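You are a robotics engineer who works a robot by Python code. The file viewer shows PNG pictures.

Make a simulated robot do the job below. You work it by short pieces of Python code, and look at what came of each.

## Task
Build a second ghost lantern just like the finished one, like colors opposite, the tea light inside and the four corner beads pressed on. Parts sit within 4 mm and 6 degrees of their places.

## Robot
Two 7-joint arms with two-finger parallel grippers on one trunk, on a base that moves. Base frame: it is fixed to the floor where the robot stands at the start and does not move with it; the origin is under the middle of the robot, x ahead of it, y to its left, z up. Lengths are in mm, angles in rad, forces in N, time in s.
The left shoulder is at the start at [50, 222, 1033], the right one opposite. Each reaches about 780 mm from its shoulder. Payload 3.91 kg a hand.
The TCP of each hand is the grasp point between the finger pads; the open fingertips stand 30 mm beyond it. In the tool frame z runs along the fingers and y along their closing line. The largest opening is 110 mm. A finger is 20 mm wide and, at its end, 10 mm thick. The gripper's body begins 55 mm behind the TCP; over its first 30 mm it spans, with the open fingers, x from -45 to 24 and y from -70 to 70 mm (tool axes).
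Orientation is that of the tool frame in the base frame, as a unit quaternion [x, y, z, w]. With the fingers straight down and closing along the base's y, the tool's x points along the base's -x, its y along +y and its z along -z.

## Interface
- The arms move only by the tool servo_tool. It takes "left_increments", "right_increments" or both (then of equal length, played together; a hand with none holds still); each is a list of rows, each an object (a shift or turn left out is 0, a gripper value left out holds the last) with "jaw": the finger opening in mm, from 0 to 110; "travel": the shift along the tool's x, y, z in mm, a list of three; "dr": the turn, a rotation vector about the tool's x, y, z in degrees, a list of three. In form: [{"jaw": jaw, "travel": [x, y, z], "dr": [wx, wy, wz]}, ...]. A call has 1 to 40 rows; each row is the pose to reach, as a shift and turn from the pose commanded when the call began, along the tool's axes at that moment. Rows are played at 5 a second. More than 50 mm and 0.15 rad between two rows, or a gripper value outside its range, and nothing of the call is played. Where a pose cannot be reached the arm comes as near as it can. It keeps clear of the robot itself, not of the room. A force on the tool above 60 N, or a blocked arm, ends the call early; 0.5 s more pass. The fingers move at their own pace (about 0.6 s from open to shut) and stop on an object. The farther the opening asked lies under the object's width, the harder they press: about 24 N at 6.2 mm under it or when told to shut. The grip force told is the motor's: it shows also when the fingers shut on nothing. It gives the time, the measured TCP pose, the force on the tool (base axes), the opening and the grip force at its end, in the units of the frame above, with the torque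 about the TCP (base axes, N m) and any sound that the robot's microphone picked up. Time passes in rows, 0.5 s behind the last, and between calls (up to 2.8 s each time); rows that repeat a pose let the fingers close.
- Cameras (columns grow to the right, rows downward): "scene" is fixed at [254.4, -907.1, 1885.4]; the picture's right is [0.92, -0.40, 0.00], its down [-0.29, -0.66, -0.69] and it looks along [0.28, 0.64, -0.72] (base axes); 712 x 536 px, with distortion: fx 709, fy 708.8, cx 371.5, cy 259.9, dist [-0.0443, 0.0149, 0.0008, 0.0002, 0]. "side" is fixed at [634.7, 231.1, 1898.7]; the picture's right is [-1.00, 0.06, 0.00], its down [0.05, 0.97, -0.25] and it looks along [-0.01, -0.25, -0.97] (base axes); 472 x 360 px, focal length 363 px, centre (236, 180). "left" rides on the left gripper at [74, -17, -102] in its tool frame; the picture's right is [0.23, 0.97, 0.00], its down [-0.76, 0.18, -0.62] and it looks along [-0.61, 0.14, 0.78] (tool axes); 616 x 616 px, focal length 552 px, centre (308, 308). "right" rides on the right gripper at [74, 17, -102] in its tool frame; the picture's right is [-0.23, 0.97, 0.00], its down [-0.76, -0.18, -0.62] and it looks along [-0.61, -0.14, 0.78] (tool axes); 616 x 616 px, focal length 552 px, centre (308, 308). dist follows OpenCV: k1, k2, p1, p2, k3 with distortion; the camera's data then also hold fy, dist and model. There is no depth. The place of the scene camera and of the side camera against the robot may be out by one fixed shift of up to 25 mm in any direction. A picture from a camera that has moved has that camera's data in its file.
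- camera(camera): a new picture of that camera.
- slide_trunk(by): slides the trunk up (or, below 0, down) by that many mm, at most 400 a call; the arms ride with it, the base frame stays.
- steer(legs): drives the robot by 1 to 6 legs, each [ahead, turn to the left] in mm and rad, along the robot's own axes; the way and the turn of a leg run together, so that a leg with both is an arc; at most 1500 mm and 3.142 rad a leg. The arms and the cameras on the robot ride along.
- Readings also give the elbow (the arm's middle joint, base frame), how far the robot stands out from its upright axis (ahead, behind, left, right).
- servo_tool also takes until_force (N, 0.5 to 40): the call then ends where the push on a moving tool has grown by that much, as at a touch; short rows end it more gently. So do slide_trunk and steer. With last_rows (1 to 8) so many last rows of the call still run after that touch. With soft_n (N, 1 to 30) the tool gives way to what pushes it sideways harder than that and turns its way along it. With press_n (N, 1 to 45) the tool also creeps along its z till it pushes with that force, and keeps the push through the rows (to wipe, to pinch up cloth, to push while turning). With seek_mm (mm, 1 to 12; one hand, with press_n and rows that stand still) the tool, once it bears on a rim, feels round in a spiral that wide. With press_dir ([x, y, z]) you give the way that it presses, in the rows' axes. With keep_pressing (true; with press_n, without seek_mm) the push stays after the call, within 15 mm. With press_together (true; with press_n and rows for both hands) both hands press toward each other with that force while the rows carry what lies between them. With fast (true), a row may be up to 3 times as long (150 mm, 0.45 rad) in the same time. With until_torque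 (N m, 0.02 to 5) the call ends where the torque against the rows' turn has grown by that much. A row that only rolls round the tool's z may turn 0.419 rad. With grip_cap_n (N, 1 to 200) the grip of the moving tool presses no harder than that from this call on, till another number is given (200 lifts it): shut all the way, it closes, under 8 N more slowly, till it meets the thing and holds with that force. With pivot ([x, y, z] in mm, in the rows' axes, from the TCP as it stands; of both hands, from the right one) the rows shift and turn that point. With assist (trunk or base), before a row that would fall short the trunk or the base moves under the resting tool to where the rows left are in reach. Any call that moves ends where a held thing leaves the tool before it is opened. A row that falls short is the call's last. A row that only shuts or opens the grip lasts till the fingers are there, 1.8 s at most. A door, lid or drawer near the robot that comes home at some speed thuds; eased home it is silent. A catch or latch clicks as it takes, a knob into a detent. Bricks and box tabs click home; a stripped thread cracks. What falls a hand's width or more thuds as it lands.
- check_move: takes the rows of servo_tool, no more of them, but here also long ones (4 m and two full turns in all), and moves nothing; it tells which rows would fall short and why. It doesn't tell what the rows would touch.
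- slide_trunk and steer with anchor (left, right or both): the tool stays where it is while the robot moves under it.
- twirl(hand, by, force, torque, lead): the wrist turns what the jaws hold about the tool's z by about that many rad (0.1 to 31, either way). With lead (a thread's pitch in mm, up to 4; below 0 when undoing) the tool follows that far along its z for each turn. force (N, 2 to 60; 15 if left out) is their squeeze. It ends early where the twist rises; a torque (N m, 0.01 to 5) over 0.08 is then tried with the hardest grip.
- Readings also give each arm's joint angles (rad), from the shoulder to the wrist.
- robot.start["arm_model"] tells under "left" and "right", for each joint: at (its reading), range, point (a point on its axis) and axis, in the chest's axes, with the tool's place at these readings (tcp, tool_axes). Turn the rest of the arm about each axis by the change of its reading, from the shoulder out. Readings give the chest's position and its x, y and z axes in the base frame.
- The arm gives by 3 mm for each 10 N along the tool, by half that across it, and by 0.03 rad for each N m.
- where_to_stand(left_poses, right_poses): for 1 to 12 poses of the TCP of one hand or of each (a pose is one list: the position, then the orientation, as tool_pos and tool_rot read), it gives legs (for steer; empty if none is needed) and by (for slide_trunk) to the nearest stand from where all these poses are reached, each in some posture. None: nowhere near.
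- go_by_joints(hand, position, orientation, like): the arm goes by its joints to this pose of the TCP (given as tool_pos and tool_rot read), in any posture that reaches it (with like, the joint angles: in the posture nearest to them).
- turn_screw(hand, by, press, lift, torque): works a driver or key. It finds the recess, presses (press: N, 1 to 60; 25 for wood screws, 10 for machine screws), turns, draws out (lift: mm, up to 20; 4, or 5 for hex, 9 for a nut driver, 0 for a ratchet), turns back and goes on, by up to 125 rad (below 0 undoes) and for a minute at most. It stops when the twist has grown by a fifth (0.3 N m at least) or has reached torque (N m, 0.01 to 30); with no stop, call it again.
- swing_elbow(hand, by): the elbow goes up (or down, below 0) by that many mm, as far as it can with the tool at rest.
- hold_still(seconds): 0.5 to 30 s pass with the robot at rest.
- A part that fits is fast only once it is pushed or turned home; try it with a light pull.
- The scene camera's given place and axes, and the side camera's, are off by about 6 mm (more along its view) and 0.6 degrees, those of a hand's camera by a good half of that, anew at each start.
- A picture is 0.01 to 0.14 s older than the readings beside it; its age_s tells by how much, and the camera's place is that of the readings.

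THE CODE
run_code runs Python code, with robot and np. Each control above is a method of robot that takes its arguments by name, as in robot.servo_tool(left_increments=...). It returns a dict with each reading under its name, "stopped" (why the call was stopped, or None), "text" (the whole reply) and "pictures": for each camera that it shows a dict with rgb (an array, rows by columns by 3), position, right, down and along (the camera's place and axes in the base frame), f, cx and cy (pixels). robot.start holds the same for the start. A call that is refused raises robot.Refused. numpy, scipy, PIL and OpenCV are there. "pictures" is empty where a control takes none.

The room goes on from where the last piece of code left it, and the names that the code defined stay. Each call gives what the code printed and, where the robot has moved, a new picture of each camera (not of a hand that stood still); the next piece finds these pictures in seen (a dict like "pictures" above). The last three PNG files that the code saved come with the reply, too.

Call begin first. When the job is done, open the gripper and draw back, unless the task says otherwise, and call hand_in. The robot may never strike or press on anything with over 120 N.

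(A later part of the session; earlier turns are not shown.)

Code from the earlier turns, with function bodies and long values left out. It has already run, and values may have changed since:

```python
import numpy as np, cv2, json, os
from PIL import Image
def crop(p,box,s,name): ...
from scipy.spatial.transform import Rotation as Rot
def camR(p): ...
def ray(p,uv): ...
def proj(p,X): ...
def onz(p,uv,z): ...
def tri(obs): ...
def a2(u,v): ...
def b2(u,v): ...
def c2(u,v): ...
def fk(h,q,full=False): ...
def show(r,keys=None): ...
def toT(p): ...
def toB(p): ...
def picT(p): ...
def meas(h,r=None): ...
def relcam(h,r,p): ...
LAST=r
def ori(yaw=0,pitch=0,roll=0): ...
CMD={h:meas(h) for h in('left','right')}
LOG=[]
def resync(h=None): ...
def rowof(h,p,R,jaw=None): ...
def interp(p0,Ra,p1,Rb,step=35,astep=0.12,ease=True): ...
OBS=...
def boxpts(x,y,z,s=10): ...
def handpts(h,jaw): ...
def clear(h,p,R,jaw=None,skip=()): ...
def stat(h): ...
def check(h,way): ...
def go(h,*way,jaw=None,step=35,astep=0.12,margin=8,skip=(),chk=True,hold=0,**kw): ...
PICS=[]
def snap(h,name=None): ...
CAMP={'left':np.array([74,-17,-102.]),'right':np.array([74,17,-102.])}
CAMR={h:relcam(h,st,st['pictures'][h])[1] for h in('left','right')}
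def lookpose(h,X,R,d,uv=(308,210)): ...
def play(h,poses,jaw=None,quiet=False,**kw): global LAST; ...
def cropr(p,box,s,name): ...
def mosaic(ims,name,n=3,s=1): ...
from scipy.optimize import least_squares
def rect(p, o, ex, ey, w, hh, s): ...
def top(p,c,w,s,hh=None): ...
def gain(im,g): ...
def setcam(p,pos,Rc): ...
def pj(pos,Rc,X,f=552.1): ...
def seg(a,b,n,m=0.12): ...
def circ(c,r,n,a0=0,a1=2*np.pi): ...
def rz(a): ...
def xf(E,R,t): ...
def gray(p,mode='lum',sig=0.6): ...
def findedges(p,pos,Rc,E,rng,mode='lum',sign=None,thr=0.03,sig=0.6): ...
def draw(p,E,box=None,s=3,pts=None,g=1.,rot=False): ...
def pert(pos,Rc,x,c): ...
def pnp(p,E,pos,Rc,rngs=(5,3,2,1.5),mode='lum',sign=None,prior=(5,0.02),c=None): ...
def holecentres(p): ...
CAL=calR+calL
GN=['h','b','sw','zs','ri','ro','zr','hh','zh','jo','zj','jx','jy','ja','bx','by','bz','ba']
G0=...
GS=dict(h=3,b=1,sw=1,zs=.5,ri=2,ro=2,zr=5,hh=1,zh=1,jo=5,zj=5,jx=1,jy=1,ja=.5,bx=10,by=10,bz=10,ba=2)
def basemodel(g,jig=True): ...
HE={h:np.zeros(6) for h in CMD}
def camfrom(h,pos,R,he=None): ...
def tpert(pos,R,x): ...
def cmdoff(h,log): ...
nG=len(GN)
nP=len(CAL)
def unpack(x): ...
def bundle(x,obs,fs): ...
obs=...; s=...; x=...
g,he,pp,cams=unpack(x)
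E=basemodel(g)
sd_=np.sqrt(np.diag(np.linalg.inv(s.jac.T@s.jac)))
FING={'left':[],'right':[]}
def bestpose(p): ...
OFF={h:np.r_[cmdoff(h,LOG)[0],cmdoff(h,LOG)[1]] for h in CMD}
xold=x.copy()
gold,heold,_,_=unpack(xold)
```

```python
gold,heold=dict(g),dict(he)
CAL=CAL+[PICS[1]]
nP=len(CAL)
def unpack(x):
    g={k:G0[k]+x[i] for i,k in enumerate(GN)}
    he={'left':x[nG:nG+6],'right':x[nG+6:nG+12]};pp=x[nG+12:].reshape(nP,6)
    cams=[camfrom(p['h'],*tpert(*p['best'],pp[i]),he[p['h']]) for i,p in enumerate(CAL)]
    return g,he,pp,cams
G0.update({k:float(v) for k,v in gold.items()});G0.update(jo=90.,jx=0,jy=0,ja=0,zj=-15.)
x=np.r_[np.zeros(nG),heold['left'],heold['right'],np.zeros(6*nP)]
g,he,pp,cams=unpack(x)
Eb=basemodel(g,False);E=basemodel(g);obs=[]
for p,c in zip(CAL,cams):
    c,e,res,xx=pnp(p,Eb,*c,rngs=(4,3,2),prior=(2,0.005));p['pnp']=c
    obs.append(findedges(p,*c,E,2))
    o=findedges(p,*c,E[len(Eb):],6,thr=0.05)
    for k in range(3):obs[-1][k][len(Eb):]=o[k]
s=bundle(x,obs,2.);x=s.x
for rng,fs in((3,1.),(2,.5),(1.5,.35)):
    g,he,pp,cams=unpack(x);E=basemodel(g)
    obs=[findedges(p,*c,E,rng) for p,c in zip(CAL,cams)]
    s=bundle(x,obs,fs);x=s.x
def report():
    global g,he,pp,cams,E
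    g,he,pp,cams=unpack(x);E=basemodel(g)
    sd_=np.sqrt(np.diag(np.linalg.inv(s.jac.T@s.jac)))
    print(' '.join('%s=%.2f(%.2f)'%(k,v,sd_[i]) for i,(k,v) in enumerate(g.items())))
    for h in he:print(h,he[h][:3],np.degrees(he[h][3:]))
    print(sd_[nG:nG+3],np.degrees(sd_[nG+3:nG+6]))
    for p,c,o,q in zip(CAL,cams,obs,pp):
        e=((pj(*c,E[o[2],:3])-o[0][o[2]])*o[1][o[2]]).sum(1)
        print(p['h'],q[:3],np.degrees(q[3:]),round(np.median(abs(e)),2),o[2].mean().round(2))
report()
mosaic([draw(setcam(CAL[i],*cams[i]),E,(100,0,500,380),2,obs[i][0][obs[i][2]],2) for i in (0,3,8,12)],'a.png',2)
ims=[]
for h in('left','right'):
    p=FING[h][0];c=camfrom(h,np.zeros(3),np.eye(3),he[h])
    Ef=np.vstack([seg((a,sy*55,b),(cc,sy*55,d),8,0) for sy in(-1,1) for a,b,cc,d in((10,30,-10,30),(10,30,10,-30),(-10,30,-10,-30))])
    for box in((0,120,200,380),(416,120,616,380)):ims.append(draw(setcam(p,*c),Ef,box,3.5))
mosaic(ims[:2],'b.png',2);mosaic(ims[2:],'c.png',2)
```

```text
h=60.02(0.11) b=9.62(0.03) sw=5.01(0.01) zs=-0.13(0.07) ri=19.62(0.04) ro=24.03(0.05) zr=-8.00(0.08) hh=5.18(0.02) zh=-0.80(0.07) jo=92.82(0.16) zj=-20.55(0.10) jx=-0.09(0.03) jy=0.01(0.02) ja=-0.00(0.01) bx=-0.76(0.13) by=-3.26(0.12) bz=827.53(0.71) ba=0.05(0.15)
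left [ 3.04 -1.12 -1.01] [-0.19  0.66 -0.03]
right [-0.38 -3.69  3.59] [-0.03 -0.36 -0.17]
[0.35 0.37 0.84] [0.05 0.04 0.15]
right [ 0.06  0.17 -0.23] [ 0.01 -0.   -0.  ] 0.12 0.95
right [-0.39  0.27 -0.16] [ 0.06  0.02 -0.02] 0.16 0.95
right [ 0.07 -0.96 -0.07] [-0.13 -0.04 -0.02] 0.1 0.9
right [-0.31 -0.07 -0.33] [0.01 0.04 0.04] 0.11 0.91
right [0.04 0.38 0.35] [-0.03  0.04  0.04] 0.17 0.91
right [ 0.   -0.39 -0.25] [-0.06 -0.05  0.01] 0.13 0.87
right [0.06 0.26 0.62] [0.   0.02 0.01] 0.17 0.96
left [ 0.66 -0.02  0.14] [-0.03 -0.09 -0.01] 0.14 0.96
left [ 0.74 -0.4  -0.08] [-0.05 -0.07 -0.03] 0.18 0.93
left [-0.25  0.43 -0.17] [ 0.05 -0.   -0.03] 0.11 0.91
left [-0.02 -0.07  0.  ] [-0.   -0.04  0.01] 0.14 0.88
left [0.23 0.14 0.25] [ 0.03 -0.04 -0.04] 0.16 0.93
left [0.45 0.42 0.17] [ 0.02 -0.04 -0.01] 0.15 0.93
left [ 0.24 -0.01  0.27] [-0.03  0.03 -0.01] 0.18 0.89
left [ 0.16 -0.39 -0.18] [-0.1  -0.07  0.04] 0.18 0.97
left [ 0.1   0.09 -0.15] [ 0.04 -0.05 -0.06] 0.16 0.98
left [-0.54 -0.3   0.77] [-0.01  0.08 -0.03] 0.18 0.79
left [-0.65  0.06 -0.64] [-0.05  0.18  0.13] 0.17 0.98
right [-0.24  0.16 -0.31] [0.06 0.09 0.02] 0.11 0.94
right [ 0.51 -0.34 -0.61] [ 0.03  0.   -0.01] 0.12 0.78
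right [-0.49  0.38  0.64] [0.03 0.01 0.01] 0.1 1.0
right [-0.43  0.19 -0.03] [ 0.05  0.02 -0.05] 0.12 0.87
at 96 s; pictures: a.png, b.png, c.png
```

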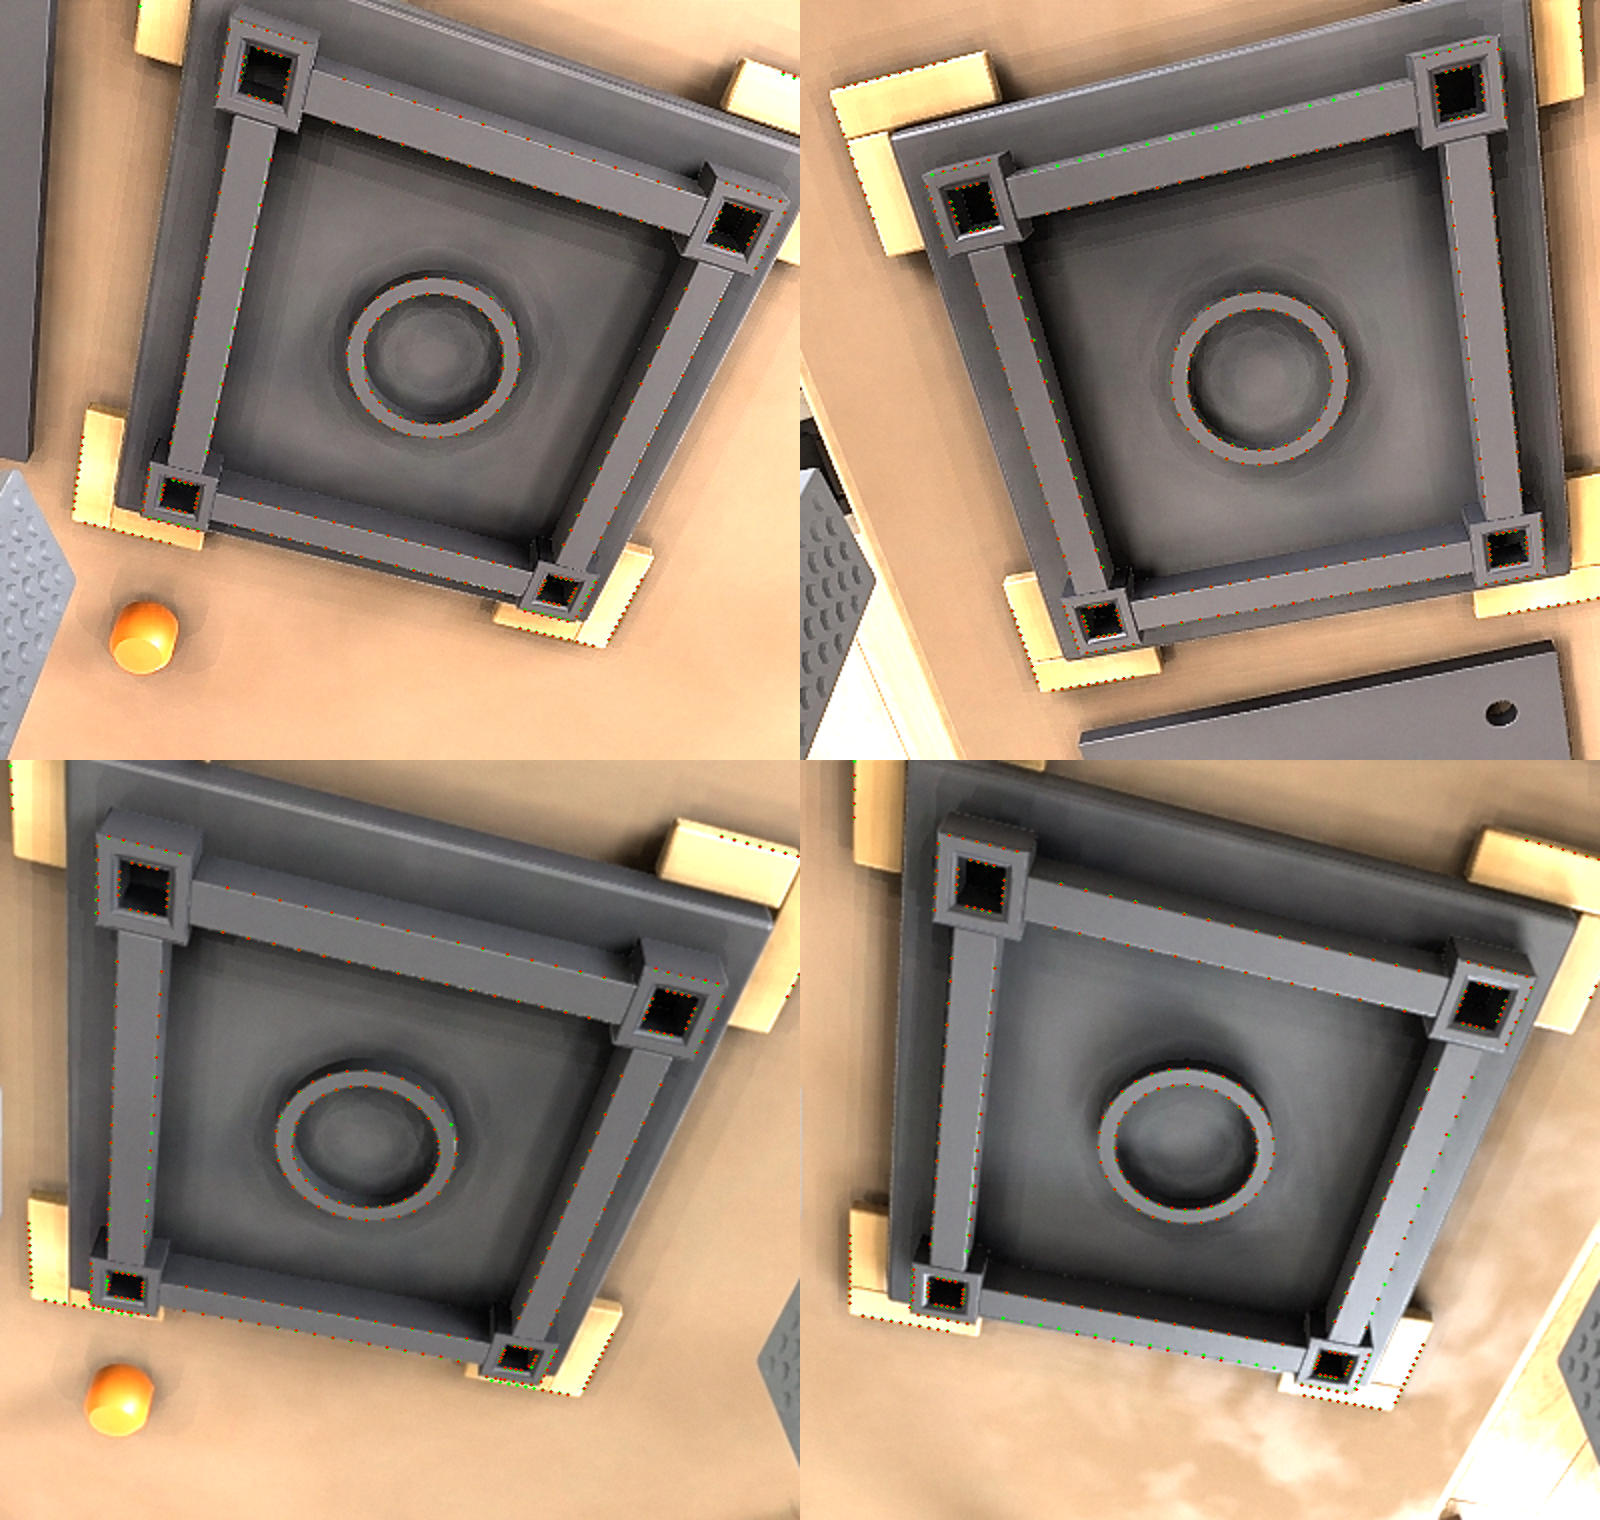

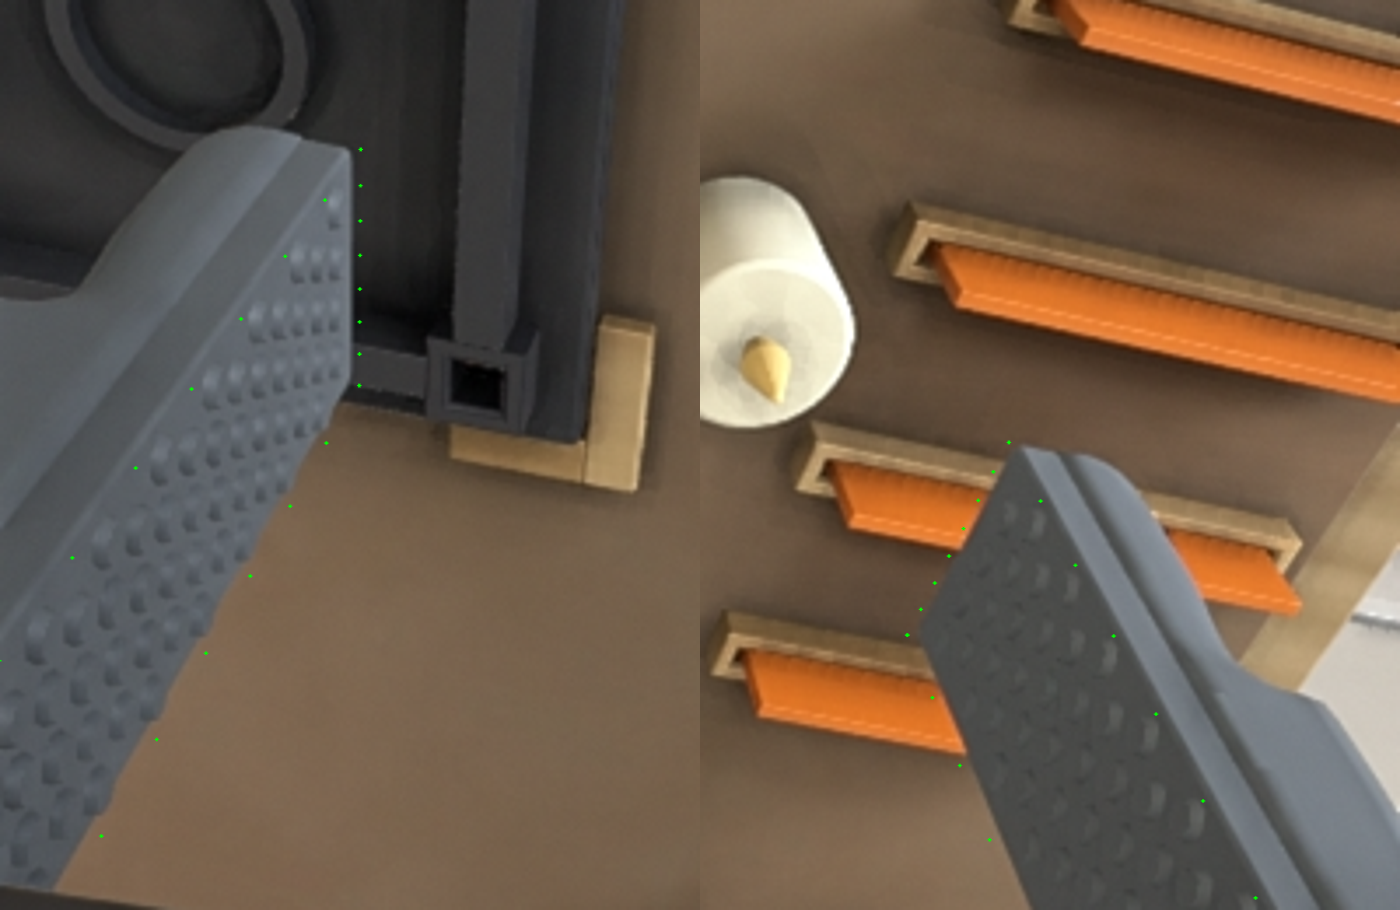

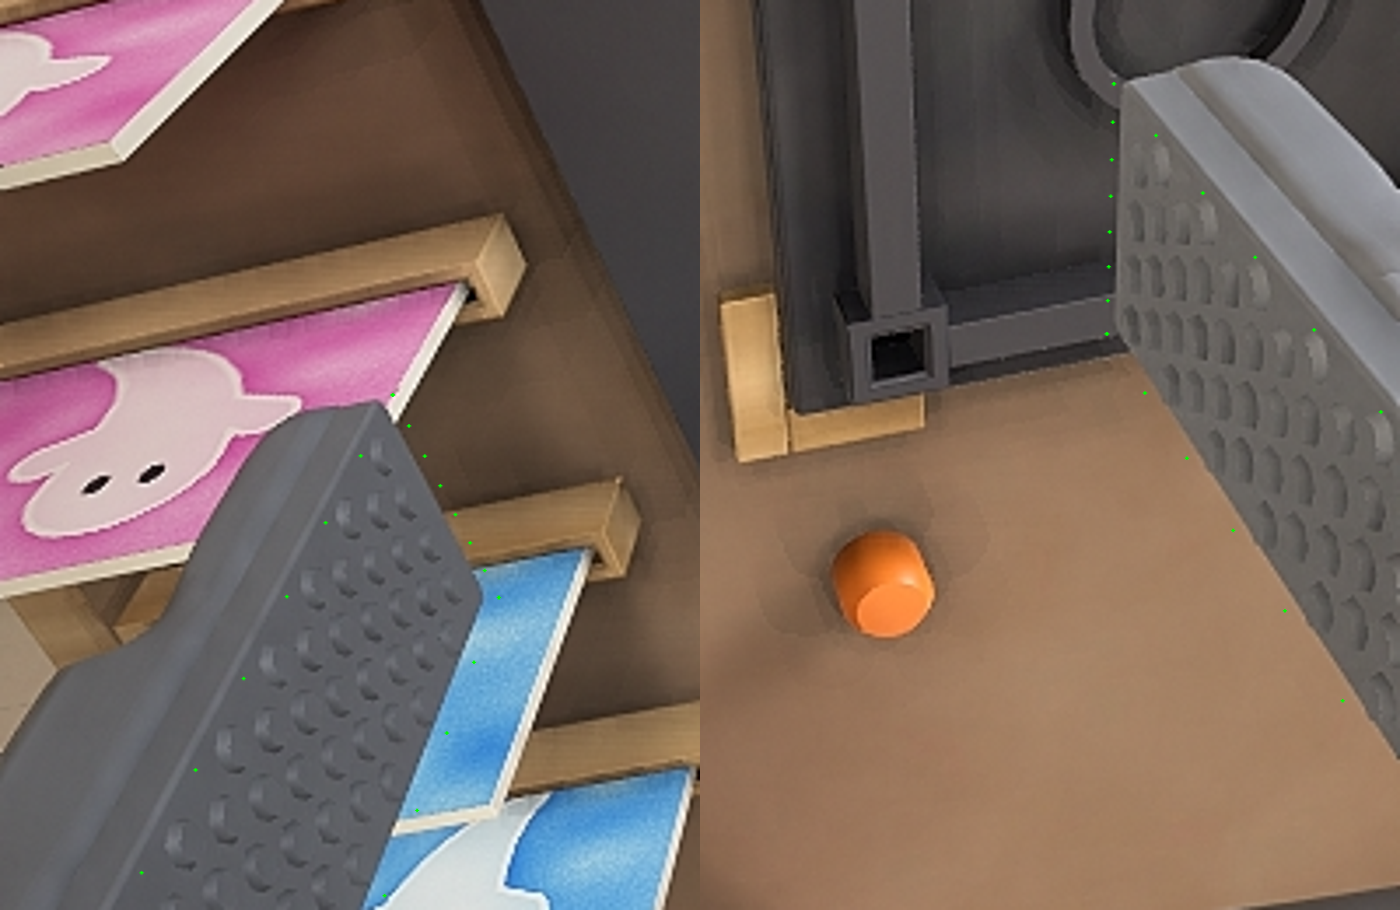

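```python
HE={h:he[h].copy() for h in he};BASE=dict(g);EBASE=basemodel(BASE);EBASE0=basemodel(BASE,False)
def calib(p):
    p['best']=bestpose(p);c=camfrom(p['h'],*p['best']);q=setcam(p,*c);q['raw']=p;return q
def snap(h,name=None):
    p=picT(robot.camera(camera=h)['pictures'][h]);p['h']=h
    if h in CMD:
        p['tool']=meas(h);p['cmd']=CMD[h];p['q']=LAST[h+'_joint angles'];p['w']=LAST[h+'_width'];p['off']=OFF[h].copy()
    p['id']=len(PICS);PICS.append(p)
    if name:Image.fromarray(p['rgb']).save(name)
    return calib(p) if h in CMD else p
def toolfrom(h,pos,Rc):
    he=HE[h];R=Rc.T@CAMR[h]@Rot.from_rotvec(he[3:]).as_matrix().T
    return pos-R@(CAMP[h]+he[:3]),R
def locate(p,E=None,rngs=(4,2.5,1.5),prior=(1,0.003)):
    c,e,res,xx=pnp(p,EBASE if E is None else E,p['position'],camR(p),rngs=rngs,prior=prior,c=p['best'][0])
    return toolfrom(p['h'],*c),c,res
h='left'
w=lookpose(h,(0,0,830),ori(0,0),280,(300,195));go(h,w,hold=1)
for d in[(0,0,0),(0,0,0),(1,0,0),(2,0,0),(2,2,0),(0,0,-5),(0,0,-20),(0,0,0),(0,0,0)]:
    play(h,[(w[0]+d,w[1])]*2);p=snap(h);(tp,tR),c,res=locate(p)
    print(d,'vis',tp-CMD[h][0],np.degrees(Rot.from_matrix(tR@CMD[h][1].T).as_rotvec()),'meas',p['tool'][0]-CMD[h][0],'best',p['best'][0]-CMD[h][0],round(res,2))
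```

```text
(0, 0, 0) vis [-0.51 -2.93 -0.85] [0.08 0.15 0.1 ] meas [-0.64 -3.27 -0.13] best [-0.73 -2.87 -0.15] 0.13
(0, 0, 0) vis [-0.44 -2.84 -0.87] [0.1  0.15 0.1 ] meas [-0.59 -3.14 -0.13] best [-0.69 -2.77 -0.15] 0.13
(1, 0, 0) vis [ 0.08 -2.7  -0.9 ] [0.1  0.15 0.12] meas [ 0.78 -3.31 -1.43] best [-0.36 -2.35 -0.61] 0.11
(2, 0, 0) vis [-0.82 -1.63 -0.86] [0.08 0.14 0.11] meas [-0.66 -1.54 -0.23] best [-0.9  -1.17 -0.3 ] 0.13
(2, 2, 0) vis [-0.62 -1.5   0.05] [0.07 0.13 0.15] meas [-0.54 -1.31 -0.53] best [-1.04 -1.01  0.15] 0.12
(0, 0, -5) vis [-1.32 -1.08 -0.65] [0.13 0.16 0.09] meas [-1.04 -1.59 -1.53] best [-1.2  -0.85 -1.22] 0.13
(0, 0, -20) vis [-1.23  0.19 -1.07] [0.12 0.19 0.14] meas [-1.7   0.96 -0.43] best [-1.42  0.36 -0.55] 0.11
(0, 0, 0) vis [-1.37  0.27 -2.1 ] [0.12 0.13 0.09] meas [-1.7   0.96 -2.23] best [-1.73  0.25 -1.37] 0.12
(0, 0, 0) vis [-1.19  0.21 -2.24] [0.1  0.15 0.11] meas [-1.57  0.9  -2.33] best [-1.69  0.16 -1.5 ] 0.13
at 103 s; pictures: scene, left, side
```

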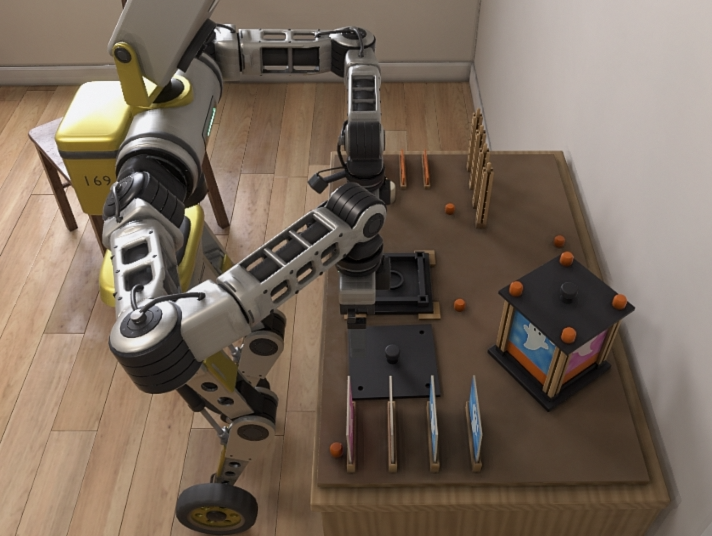

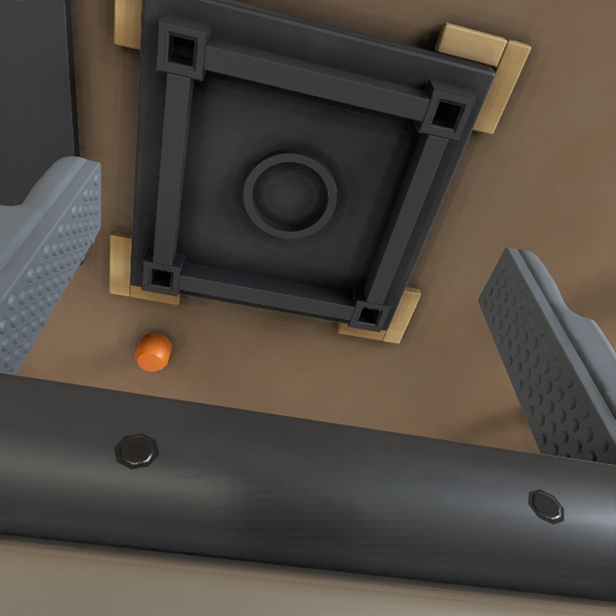

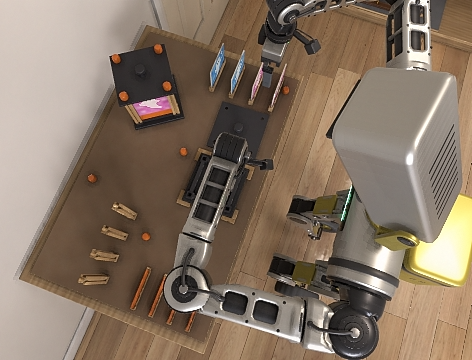

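```python
def vis(h,E=None):
    p=snap(h);(tp,tR),c,res=locate(p,E);return tp,tR,res
prev=vis(h)[0]
for d in[(0.1,0,0),(0.2,0,0),(0.3,0,0),(0.4,0,0),(0.5,0,0),(0,0.5,0),(0,0.5,0),(0,0.8,0),(0,0.8,0),(0,-1.5,0),(0,-1.5,0),(-3,0,0),(3,0,0),(0,0,10),(0,0,10)]:
    play(h,[(CMD[h][0]+d,w[1])]*2);tp,tR,res=vis(h)
    print(d,'step err',tp-prev-d,'tot',tp-CMD[h][0]);prev=tp
for k in range(2):
    r=play(h,[CMD[h]]*2,press_n=3);tp,tR,res=vis(h);print('press',tp-prev,np.degrees(Rot.from_matrix(tR@w[1].T).as_rotvec()),LAST['time']);prev=tp
print(r['text'])
```

```text
(0.1, 0, 0) step err [ 0.48 -0.13  0.53] tot [-0.71  0.07 -1.7 ]
(0.2, 0, 0) step err [-0.33  0.08 -0.18] tot [-1.04  0.15 -1.88]
(0.3, 0, 0) step err [0.82 0.09 1.  ] tot [-0.22  0.23 -0.88]
(0.4, 0, 0) step err [-0.48 -0.03 -0.  ] tot [-0.7   0.2  -0.88]
(0.5, 0, 0) step err [ 0.53  0.   -0.02] tot [-0.16  0.2  -0.89]
(0, 0.5, 0) step err [-0.07 -0.55  0.05] tot [-0.23 -0.35 -0.84]
(0, 0.5, 0) step err [0.04 0.5  0.01] tot [-0.19  0.15 -0.84]
(0, 0.8, 0) step err [ 0.01  0.25 -0.02] tot [-0.19  0.4  -0.85]
(0, 0.8, 0) step err [-0.1   0.26  0.  ] tot [-0.28  0.66 -0.85]
(0, -1.5, 0) step err [ 0.02 -0.56 -0.  ] tot [-0.27  0.1  -0.85]
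(0, -1.5, 0) step err [-0.11 -0.66 -0.02] tot [-0.38 -0.56 -0.87]
(-3, 0, 0) step err [0.6  0.73 0.01] tot [ 0.22  0.18 -0.87]
(3, 0, 0) step err [ 0.1  -0.04 -0.1 ] tot [ 0.31  0.14 -0.97]
(0, 0, 10) step err [-0.1  -0.15 -0.4 ] tot [ 0.21 -0.02 -1.36]
(0, 0, 10) step err [-0.17 -0.57  1.06] tot [ 0.04 -0.58 -0.31]
press [ 0.06  0.11 -2.66] [0.11 0.11 0.1 ] 112.1
press [ 0.03  0.03 -2.63] [0.1  0.14 0.11] 112.8
time: 112.8
left_tool_pos: [629.9, -26.8, 991.9]
left_tool_rot: [0.202, 0.979, 0.0, -0.001]
left_contact_force: [0.4, -0.6, 0.0]
left_mean force: [-0.01, 0.2, -0.28]
left_ft_torque: [0.02, -0.01, -0.03]
left_width: 109.4
left_grip_force: 0.0
left_joint angles: [1.527, 0.18, -1.527, 1.731, -1.604, 1.614, -1.59]
left_elbow: [724.8, 248.7, 1172.1]
right_tool_pos: [504.4, -289.3, 1078.9]
right_tool_rot: [0.202, 0.979, 0.001, -0.001]
right_contact_force: [0.1, 0.6, -0.1]
right_mean force: [0.17, 0.01, -0.26]
right_ft_torque: [0.01, -0.01, -0.03]
right_width: 109.9
right_grip_force: 0.0
right_joint angles: [2.149, 1.29, -1.92, 2.053, -1.333, 1.684, -2.393]
right_elbow: [227.1, -367.5, 1231.7]
left joints allow a turn about the tool's z of: [1.396, -4.538]
trunk travel left (down, up): [-424.0, 59.0]
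robot x, y, heading: [302.5, 148.7, -0.405]
stands out: [417.0, 293.0, 303.0, 569.0]
chest position: [300.5, 149.2, 1183.4]
chest axes: [[0.9181, -0.3963, 0.0], [0.3963, 0.9181, 0.0], [0.0, 0.0, 1.0]]
stops so far: 1
at 113 s; pictures: scene, left, side
```

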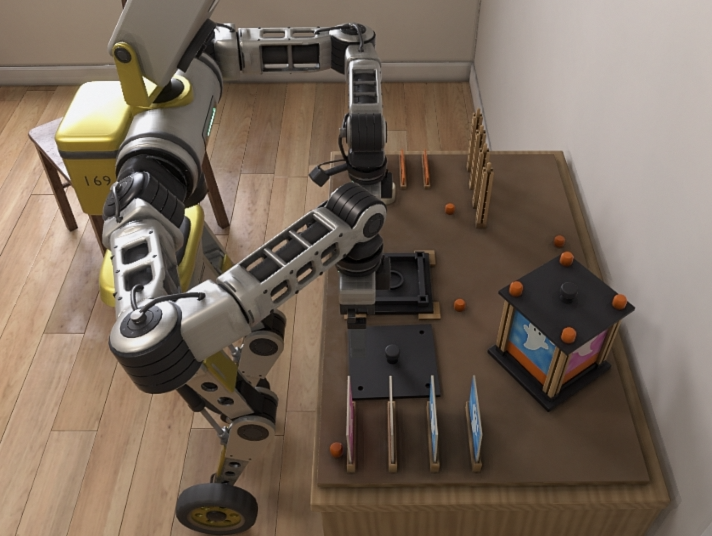

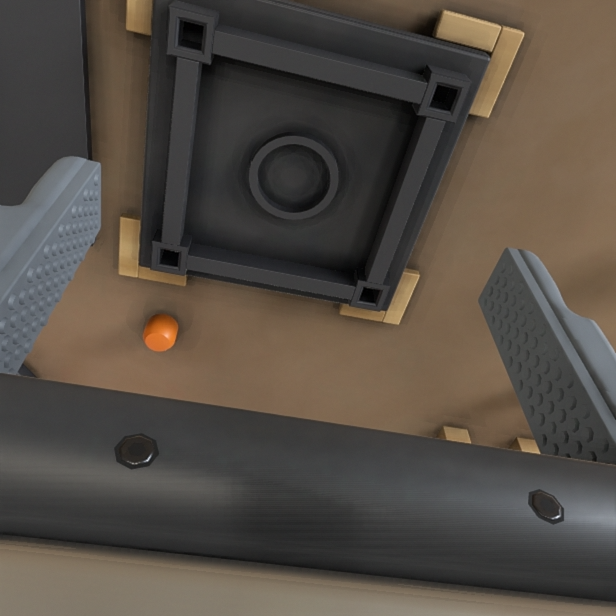

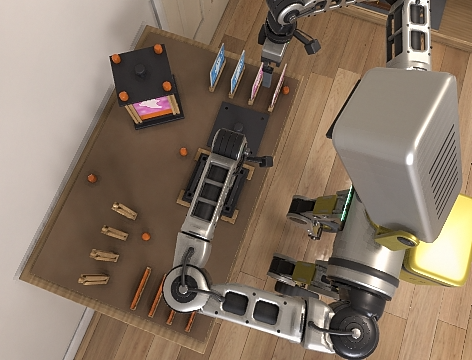

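```python
ZT=804.;OBS['table']=((150,30),(300,470),ZT,0)
OFF['left']=np.zeros(6)
SV=[]
h='left'
go(h,((-20,120,1060),ori(0,10)))
for X,yaw,pit,d in [((200,235,900),25,25,310),((200,275,900),0,35,310),((200,300,900),-25,25,320),((90,330,815),0,5,330),((20,350,815),45,-5,300),((20,360,815),90,-10,300)]:
    w=lookpose(h,X,ori(yaw,pit),d,(295,200))
    try:
        go(h,w,hold=1,margin=20);stat(h);SV.append(snap(h))
    except RuntimeError as e:print(yaw,pit,w[0],e)
mosaic([p['rgb'][:430][::-1,::-1] for p in SV],'a.png',3,1)
```

```text
left t 116.2 pos [  80.63  171.36 1026.9 ] err [-1.68  0.36 -1.61] rerr deg [0.22 0.02 0.07] F [-0.    0.76  0.5 ] w 109.4 g 0.0 q [ 1.6   0.61 -1.56  1.8  -1.97  1.62 -1.53] elb [-117.  400. 1191.]
left t 117.7 pos [  46.51  265.66 1004.9 ] err [ 0.51 -1.07  1.56] rerr deg [ 0.02 -0.2   0.01] F [ 0.3 -0.2 -0.1] w 109.4 g 0.0 q [ 1.53  1.13 -1.61  2.17 -2.18  1.23 -1.98] elb [-226.  504. 1176.]
left t 119.4 pos [  70.44  352.7  1036.9 ] err [2.6  1.09 2.27] rerr deg [ 0.13 -0.28  0.29] F [ 0.11 -0.5  -0.1 ] w 109.4 g 0.0 q [ 1.68  1.25 -1.63  1.81 -1.59  1.17 -3.  ] elb [-263.  520. 1195.]
left t 120.9 pos [ -2.32 319.4  997.7 ] err [-0.02 -0.71 -0.68] rerr deg [ 0.26 -0.22  0.05] F [ 0.16 -0.37  0.2 ] w 109.4 g 0.1 q [ 1.66  1.16 -1.68  1.96 -1.61  1.48 -2.34] elb [-234.  510. 1196.]
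left t 122.8 pos [ -7.91 311.42 985.  ] err [0.61 0.49 1.08] rerr deg [ 0.32 -0.03 -0.05] F [0.87 0.27 0.7 ] w 109.4 g 0.1 q [ 1.6   1.11 -1.67  1.86 -1.49  1.51 -1.61] elb [-220.  501. 1192.]
left t 125.1 pos [ 27.74 326.73 988.9 ] err [ 0.29 -0.38  1.46] rerr deg [ 0.2   0.12 -0.05] F [ 1.26  0.11 -0.4 ] w 109.4 g 0.0 q [ 1.56  1.11 -1.62  1.71 -1.44  1.43 -0.99] elb [-224.  503. 1191.]
at 125 s; pictures: scene, left, side, a.png
```

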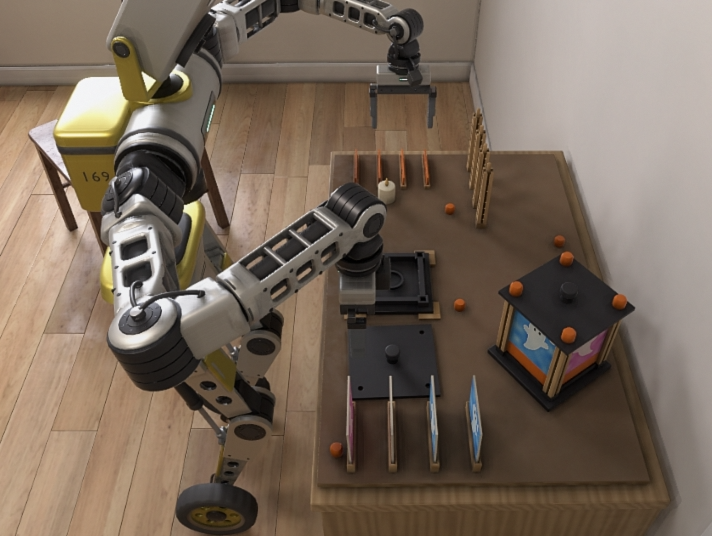

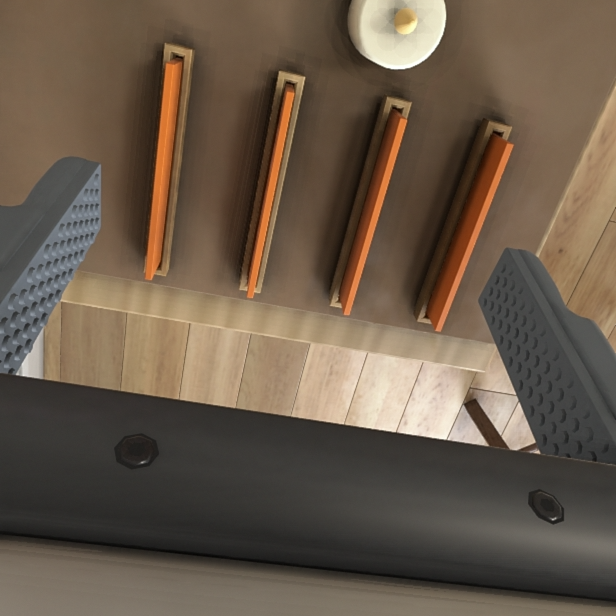

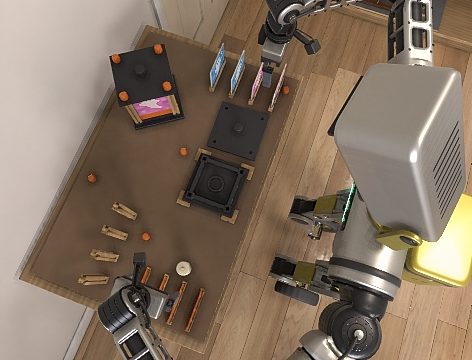

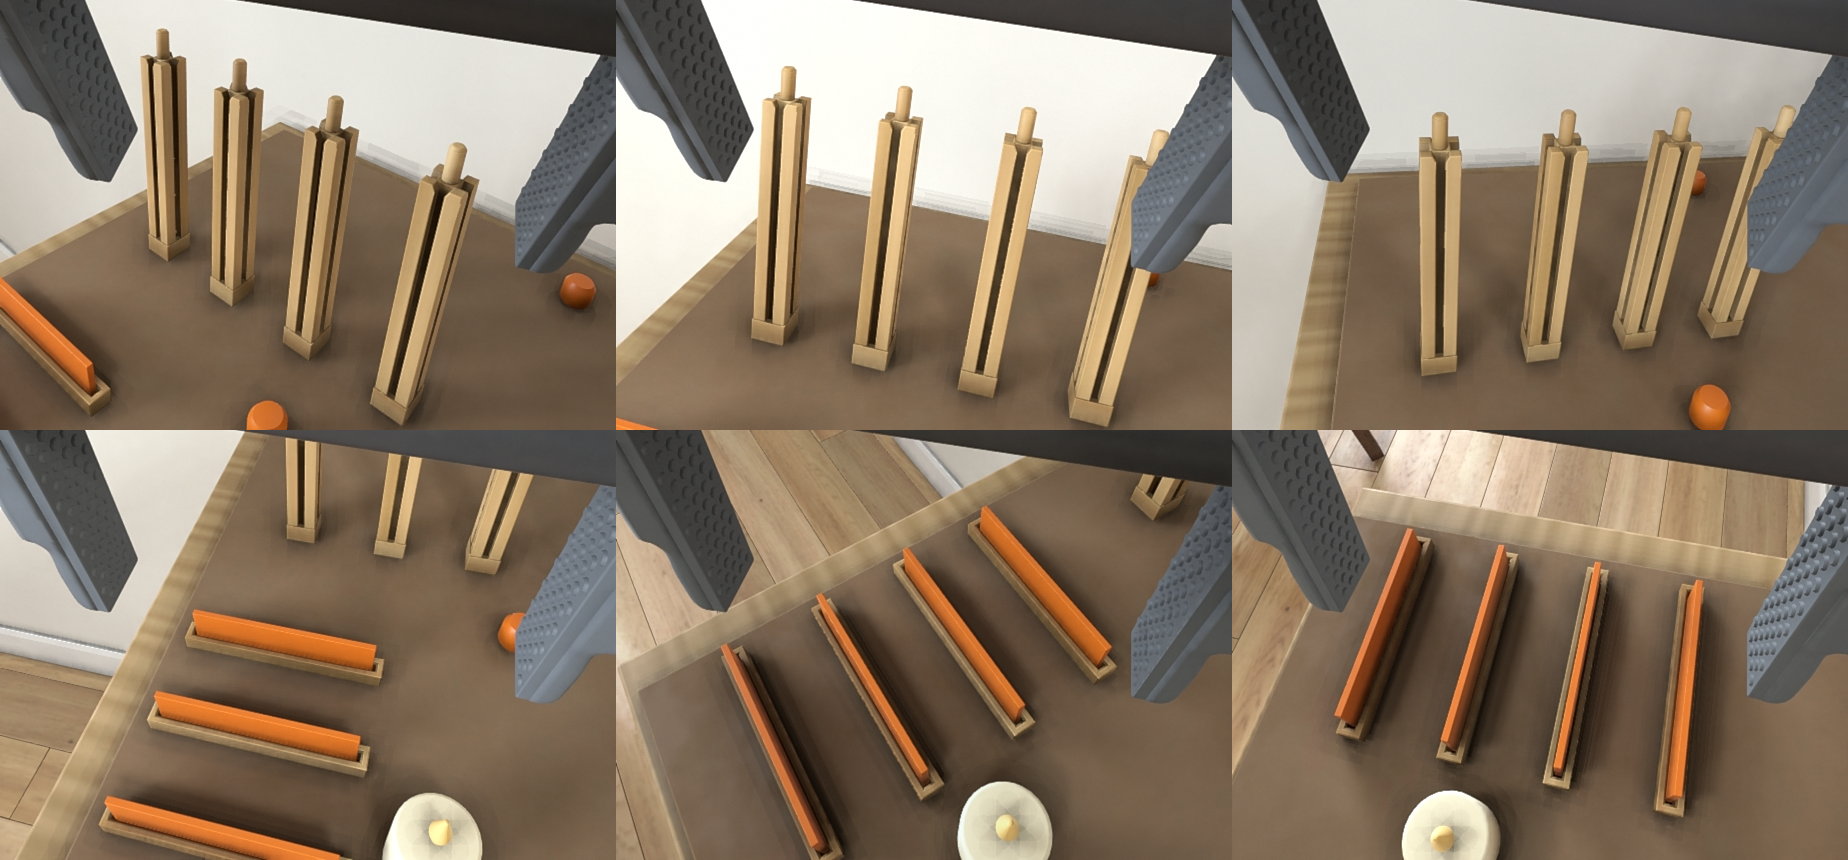

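```python
print(LAST['chest position'],LAST['chest axes'],LAST['right_tool_pos'])
def m(i,x,y):return (SV[i],(616-(x-616*(i%3)),430-(y-430*(i//3))))
pegs=[[m(0,457,146),m(1,1160,132),m(2,1787,108)],[m(0,336,98),m(1,1029,110),m(2,1684,110)],[m(0,240,61),m(1,905,88),m(2,1568,112)],[m(0,163,31),m(1,789,68),m(2,1440,114)]]
PT=[tri(o)[0] for o in pegs]
for o in pegs:print(*tri(o))
for o in [[m(3,375,646),m(4,1108,650),m(5,1343,722)],[m(3,195,611),m(4,985,508),m(5,1410,530)],[m(3,359,737),m(4,1023,711),m(5,1447,746)],[m(3,157,692),m(4,907,549),m(5,1502,546)],[m(4,925,778),m(5,1560,767)],[m(3,107,798),m(4,821,595),m(5,1598,564)],[m(4,822,852),m(5,1678,799)],[m(4,726,646),m(5,1699,582)],[m(3,445,822),m(4,1006,818),m(5,1437,832)]]:print(*tri(o))
ims=[]
for k,i in((2,1),(3,2),(1,1)):
    ims.append(rect(SV[i],(PT[k][0]-9.6,PT[k][1],895),(0,-1,0),(0,0,1),22,100,6))
ims.append(rect(SV[0],(PT[3][0],PT[3][1]-9.6,895),(1,0,0),(0,0,1),22,100,6))
mosaic(ims,'a.png',4)
```

```text
[300.5, 148.5, 1190.2] [[0.9181, -0.3963, -0.0001], [0.3963, 0.9181, 0.0], [0.0001, 0.0, 1.0]] [504.4, -289.4, 1078.9]
[199.01 173.13 972.77] [0.4  0.56 0.89]
[198.61 237.5  972.96] [0.67 0.12 0.77]
[198.7  302.47 973.02] [0.32 0.32 0.63]
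[198.68 367.03 973.1 ] [0.2  0.19 0.35]
[ -1.68 284.17 982.69] [18.98 18.79  5.56]
[ -2.79 330.56 983.53] [18.64 20.79  5.21]
[  3.11 291.36 907.9 ] [ 9.97 10.83  4.46]
[  2.3  367.81 910.33] [ 9.02 11.67  4.22]
[ 14.33 356.49 442.74] [10.92 10.92]
[ 10.54 472.51 702.57] [11.5  21.95 17.23]
[  -4.75  217.87 1391.59] [18.73 18.73]
[  -4.82  103.37 1380.65] [21.01 21.01]
[ -6.35 262.61 862.81] [1.01 0.46 0.56]
at 125 s; pictures: a.png
```

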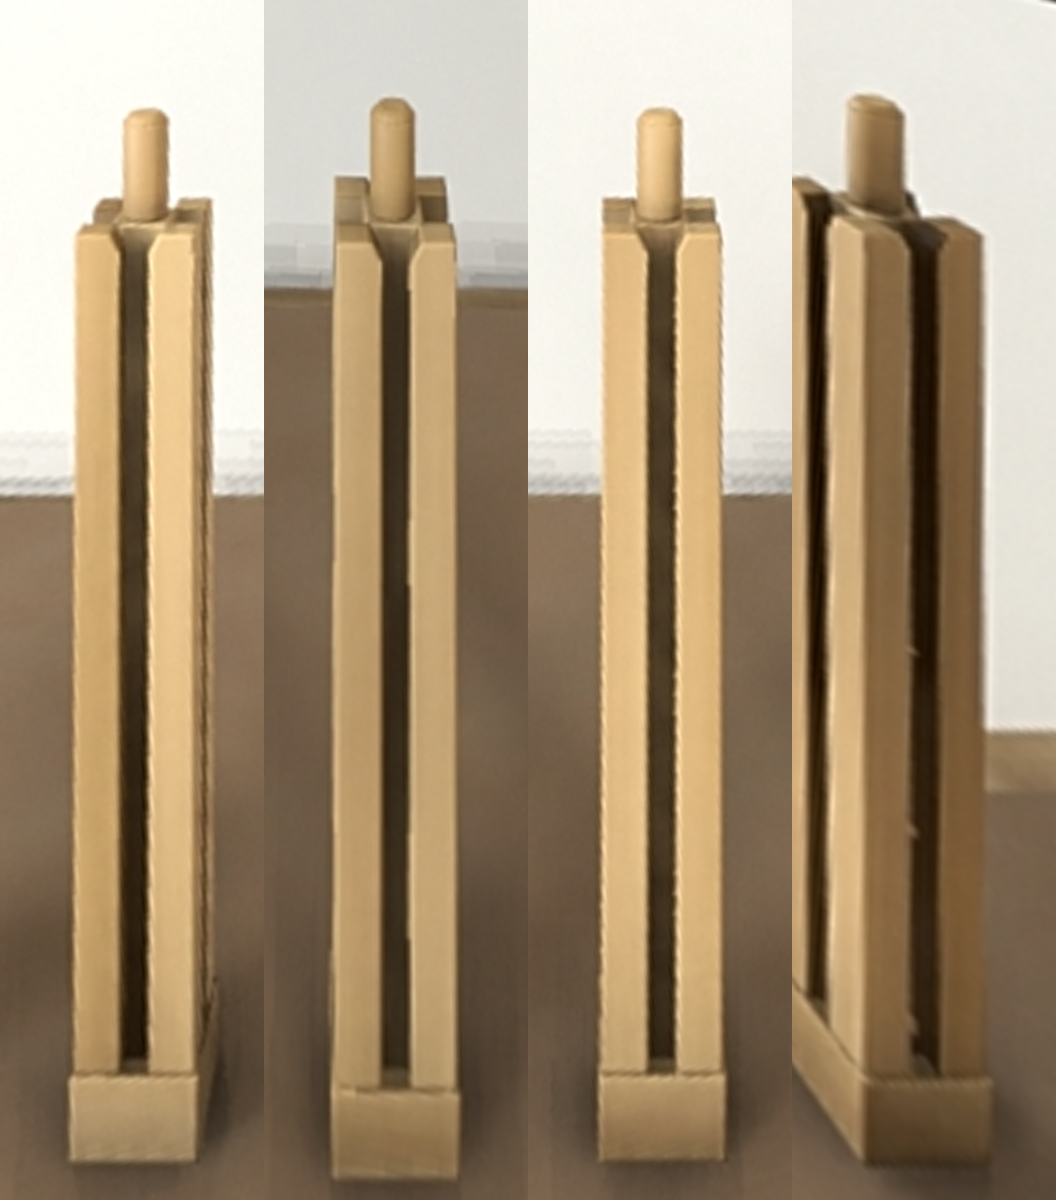

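```python
def fit(pics,model,x0,sig,rngs=(6,3,2,1.5),mode='rgb',camsig=(0.45,0.0015),thr=0.03,verbose=True,fixed=None):
    # model(params dict, pic) -> edge samples; fixed: extra known edges that pin the camera
    keys=list(sig);nk=len(keys);n=len(pics);x=np.zeros(nk+6*n)
    def un(x):
        d=dict(x0)
        for i,k in enumerate(keys):d[k]=x0[k]+x[i]*sig[k]
        cams=[pert(p['position'],camR(p),x[nk+6*i:nk+6*i+6]*np.repeat(camsig,3),p['best'][0] if 'best' in p else p['position']) for i,p in enumerate(pics)]
        return d,cams
    for rng in rngs:
        d,cams=un(x)
        obs=[findedges(p.get('raw',p),*c,model(d,p),rng,mode,thr=thr) for p,c in zip(pics,cams)];fs=max(0.35,rng/4)
        def f(x):
            d,cams=un(x);r=[x]
            for p,c,(q,nn,ok) in zip(pics,cams,obs):
                e=((pj(*c,model(d,p)[ok,:3])-q[ok])*nn[ok]).sum(1)/fs
                r.append(np.sign(e)*np.sqrt(np.log1p(e*e))*0.7)
            return np.concatenate(r)
        s=least_squares(f,x,max_nfev=25);x=s.x
    d,cams=un(x);sd=np.sqrt(np.diag(np.linalg.inv(s.jac.T@s.jac)))
    out=[];info=[]
    for p,c,(q,nn,ok) in zip(pics,cams,obs):
        E=model(d,p);e=((pj(*c,E[ok,:3])-q[ok])*nn[ok]).sum(1)
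        pp=setcam(p,*c);pp['E']=E;pp['pts']=q[ok];out.append(pp);info.append('%.2f/%.2f'%(np.median(abs(e)) if ok.any() else -1,ok.mean()))
    if verbose:print(' '.join('%s=%.2f(%.2f)'%(k,d[k],sd[i]*sig[k]) for i,k in enumerate(keys)),'|',' '.join(info))
    return d,out
def view(p,size=(600,600),pad=15,g=1,E=None):
    E=p['E'] if E is None else E
    u=proj(p,E[:,:3]);u=u[(u>0).all(1)&(u<616).all(1)];lo=u.min(0)-pad;hi=u.max(0)+pad;c=(lo+hi)/2;s=min(size[0]/(hi-lo)[0],size[1]/(hi-lo)[1])
    hw=np.array(size)/s/2;box=tuple(int(round(v)) for v in(*(c-hw),*(c+hw)))
    im=draw(p,p['E'],box,s,p.get('pts'),g,rot=True)
    return cv2.resize(np.ascontiguousarray(im),size)
def cylsil(c,r,z0,z1,cam,n=8):
    d=np.array(c[:2])-cam[:2];L=np.linalg.norm(d);a=np.arctan2(-d[1],-d[0]);b=np.arccos(min(1,r/L))
    return np.vstack([seg((c[0]+r*np.cos(a+s*b),c[1]+r*np.sin(a+s*b),z0),(c[0]+r*np.cos(a+s*b),c[1]+r*np.sin(a+s*b),z1),n) for s in(1,-1)]),a
ims=[top(SV[i],(-6,262,845),35,6) for i in(3,4,5)]
old=[calib(p) for p in PICS if p['h']=='left']
ims.append(top(calib(FING['left'][0]),(-6,262,845),35,6))
mosaic(ims,'a.png',4)
mosaic([top(SV[i],(20,372,828),75,4,100) for i in(3,5)],'b.png',2)
```

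```text
at 125 s; pictures: a.png, b.png
```

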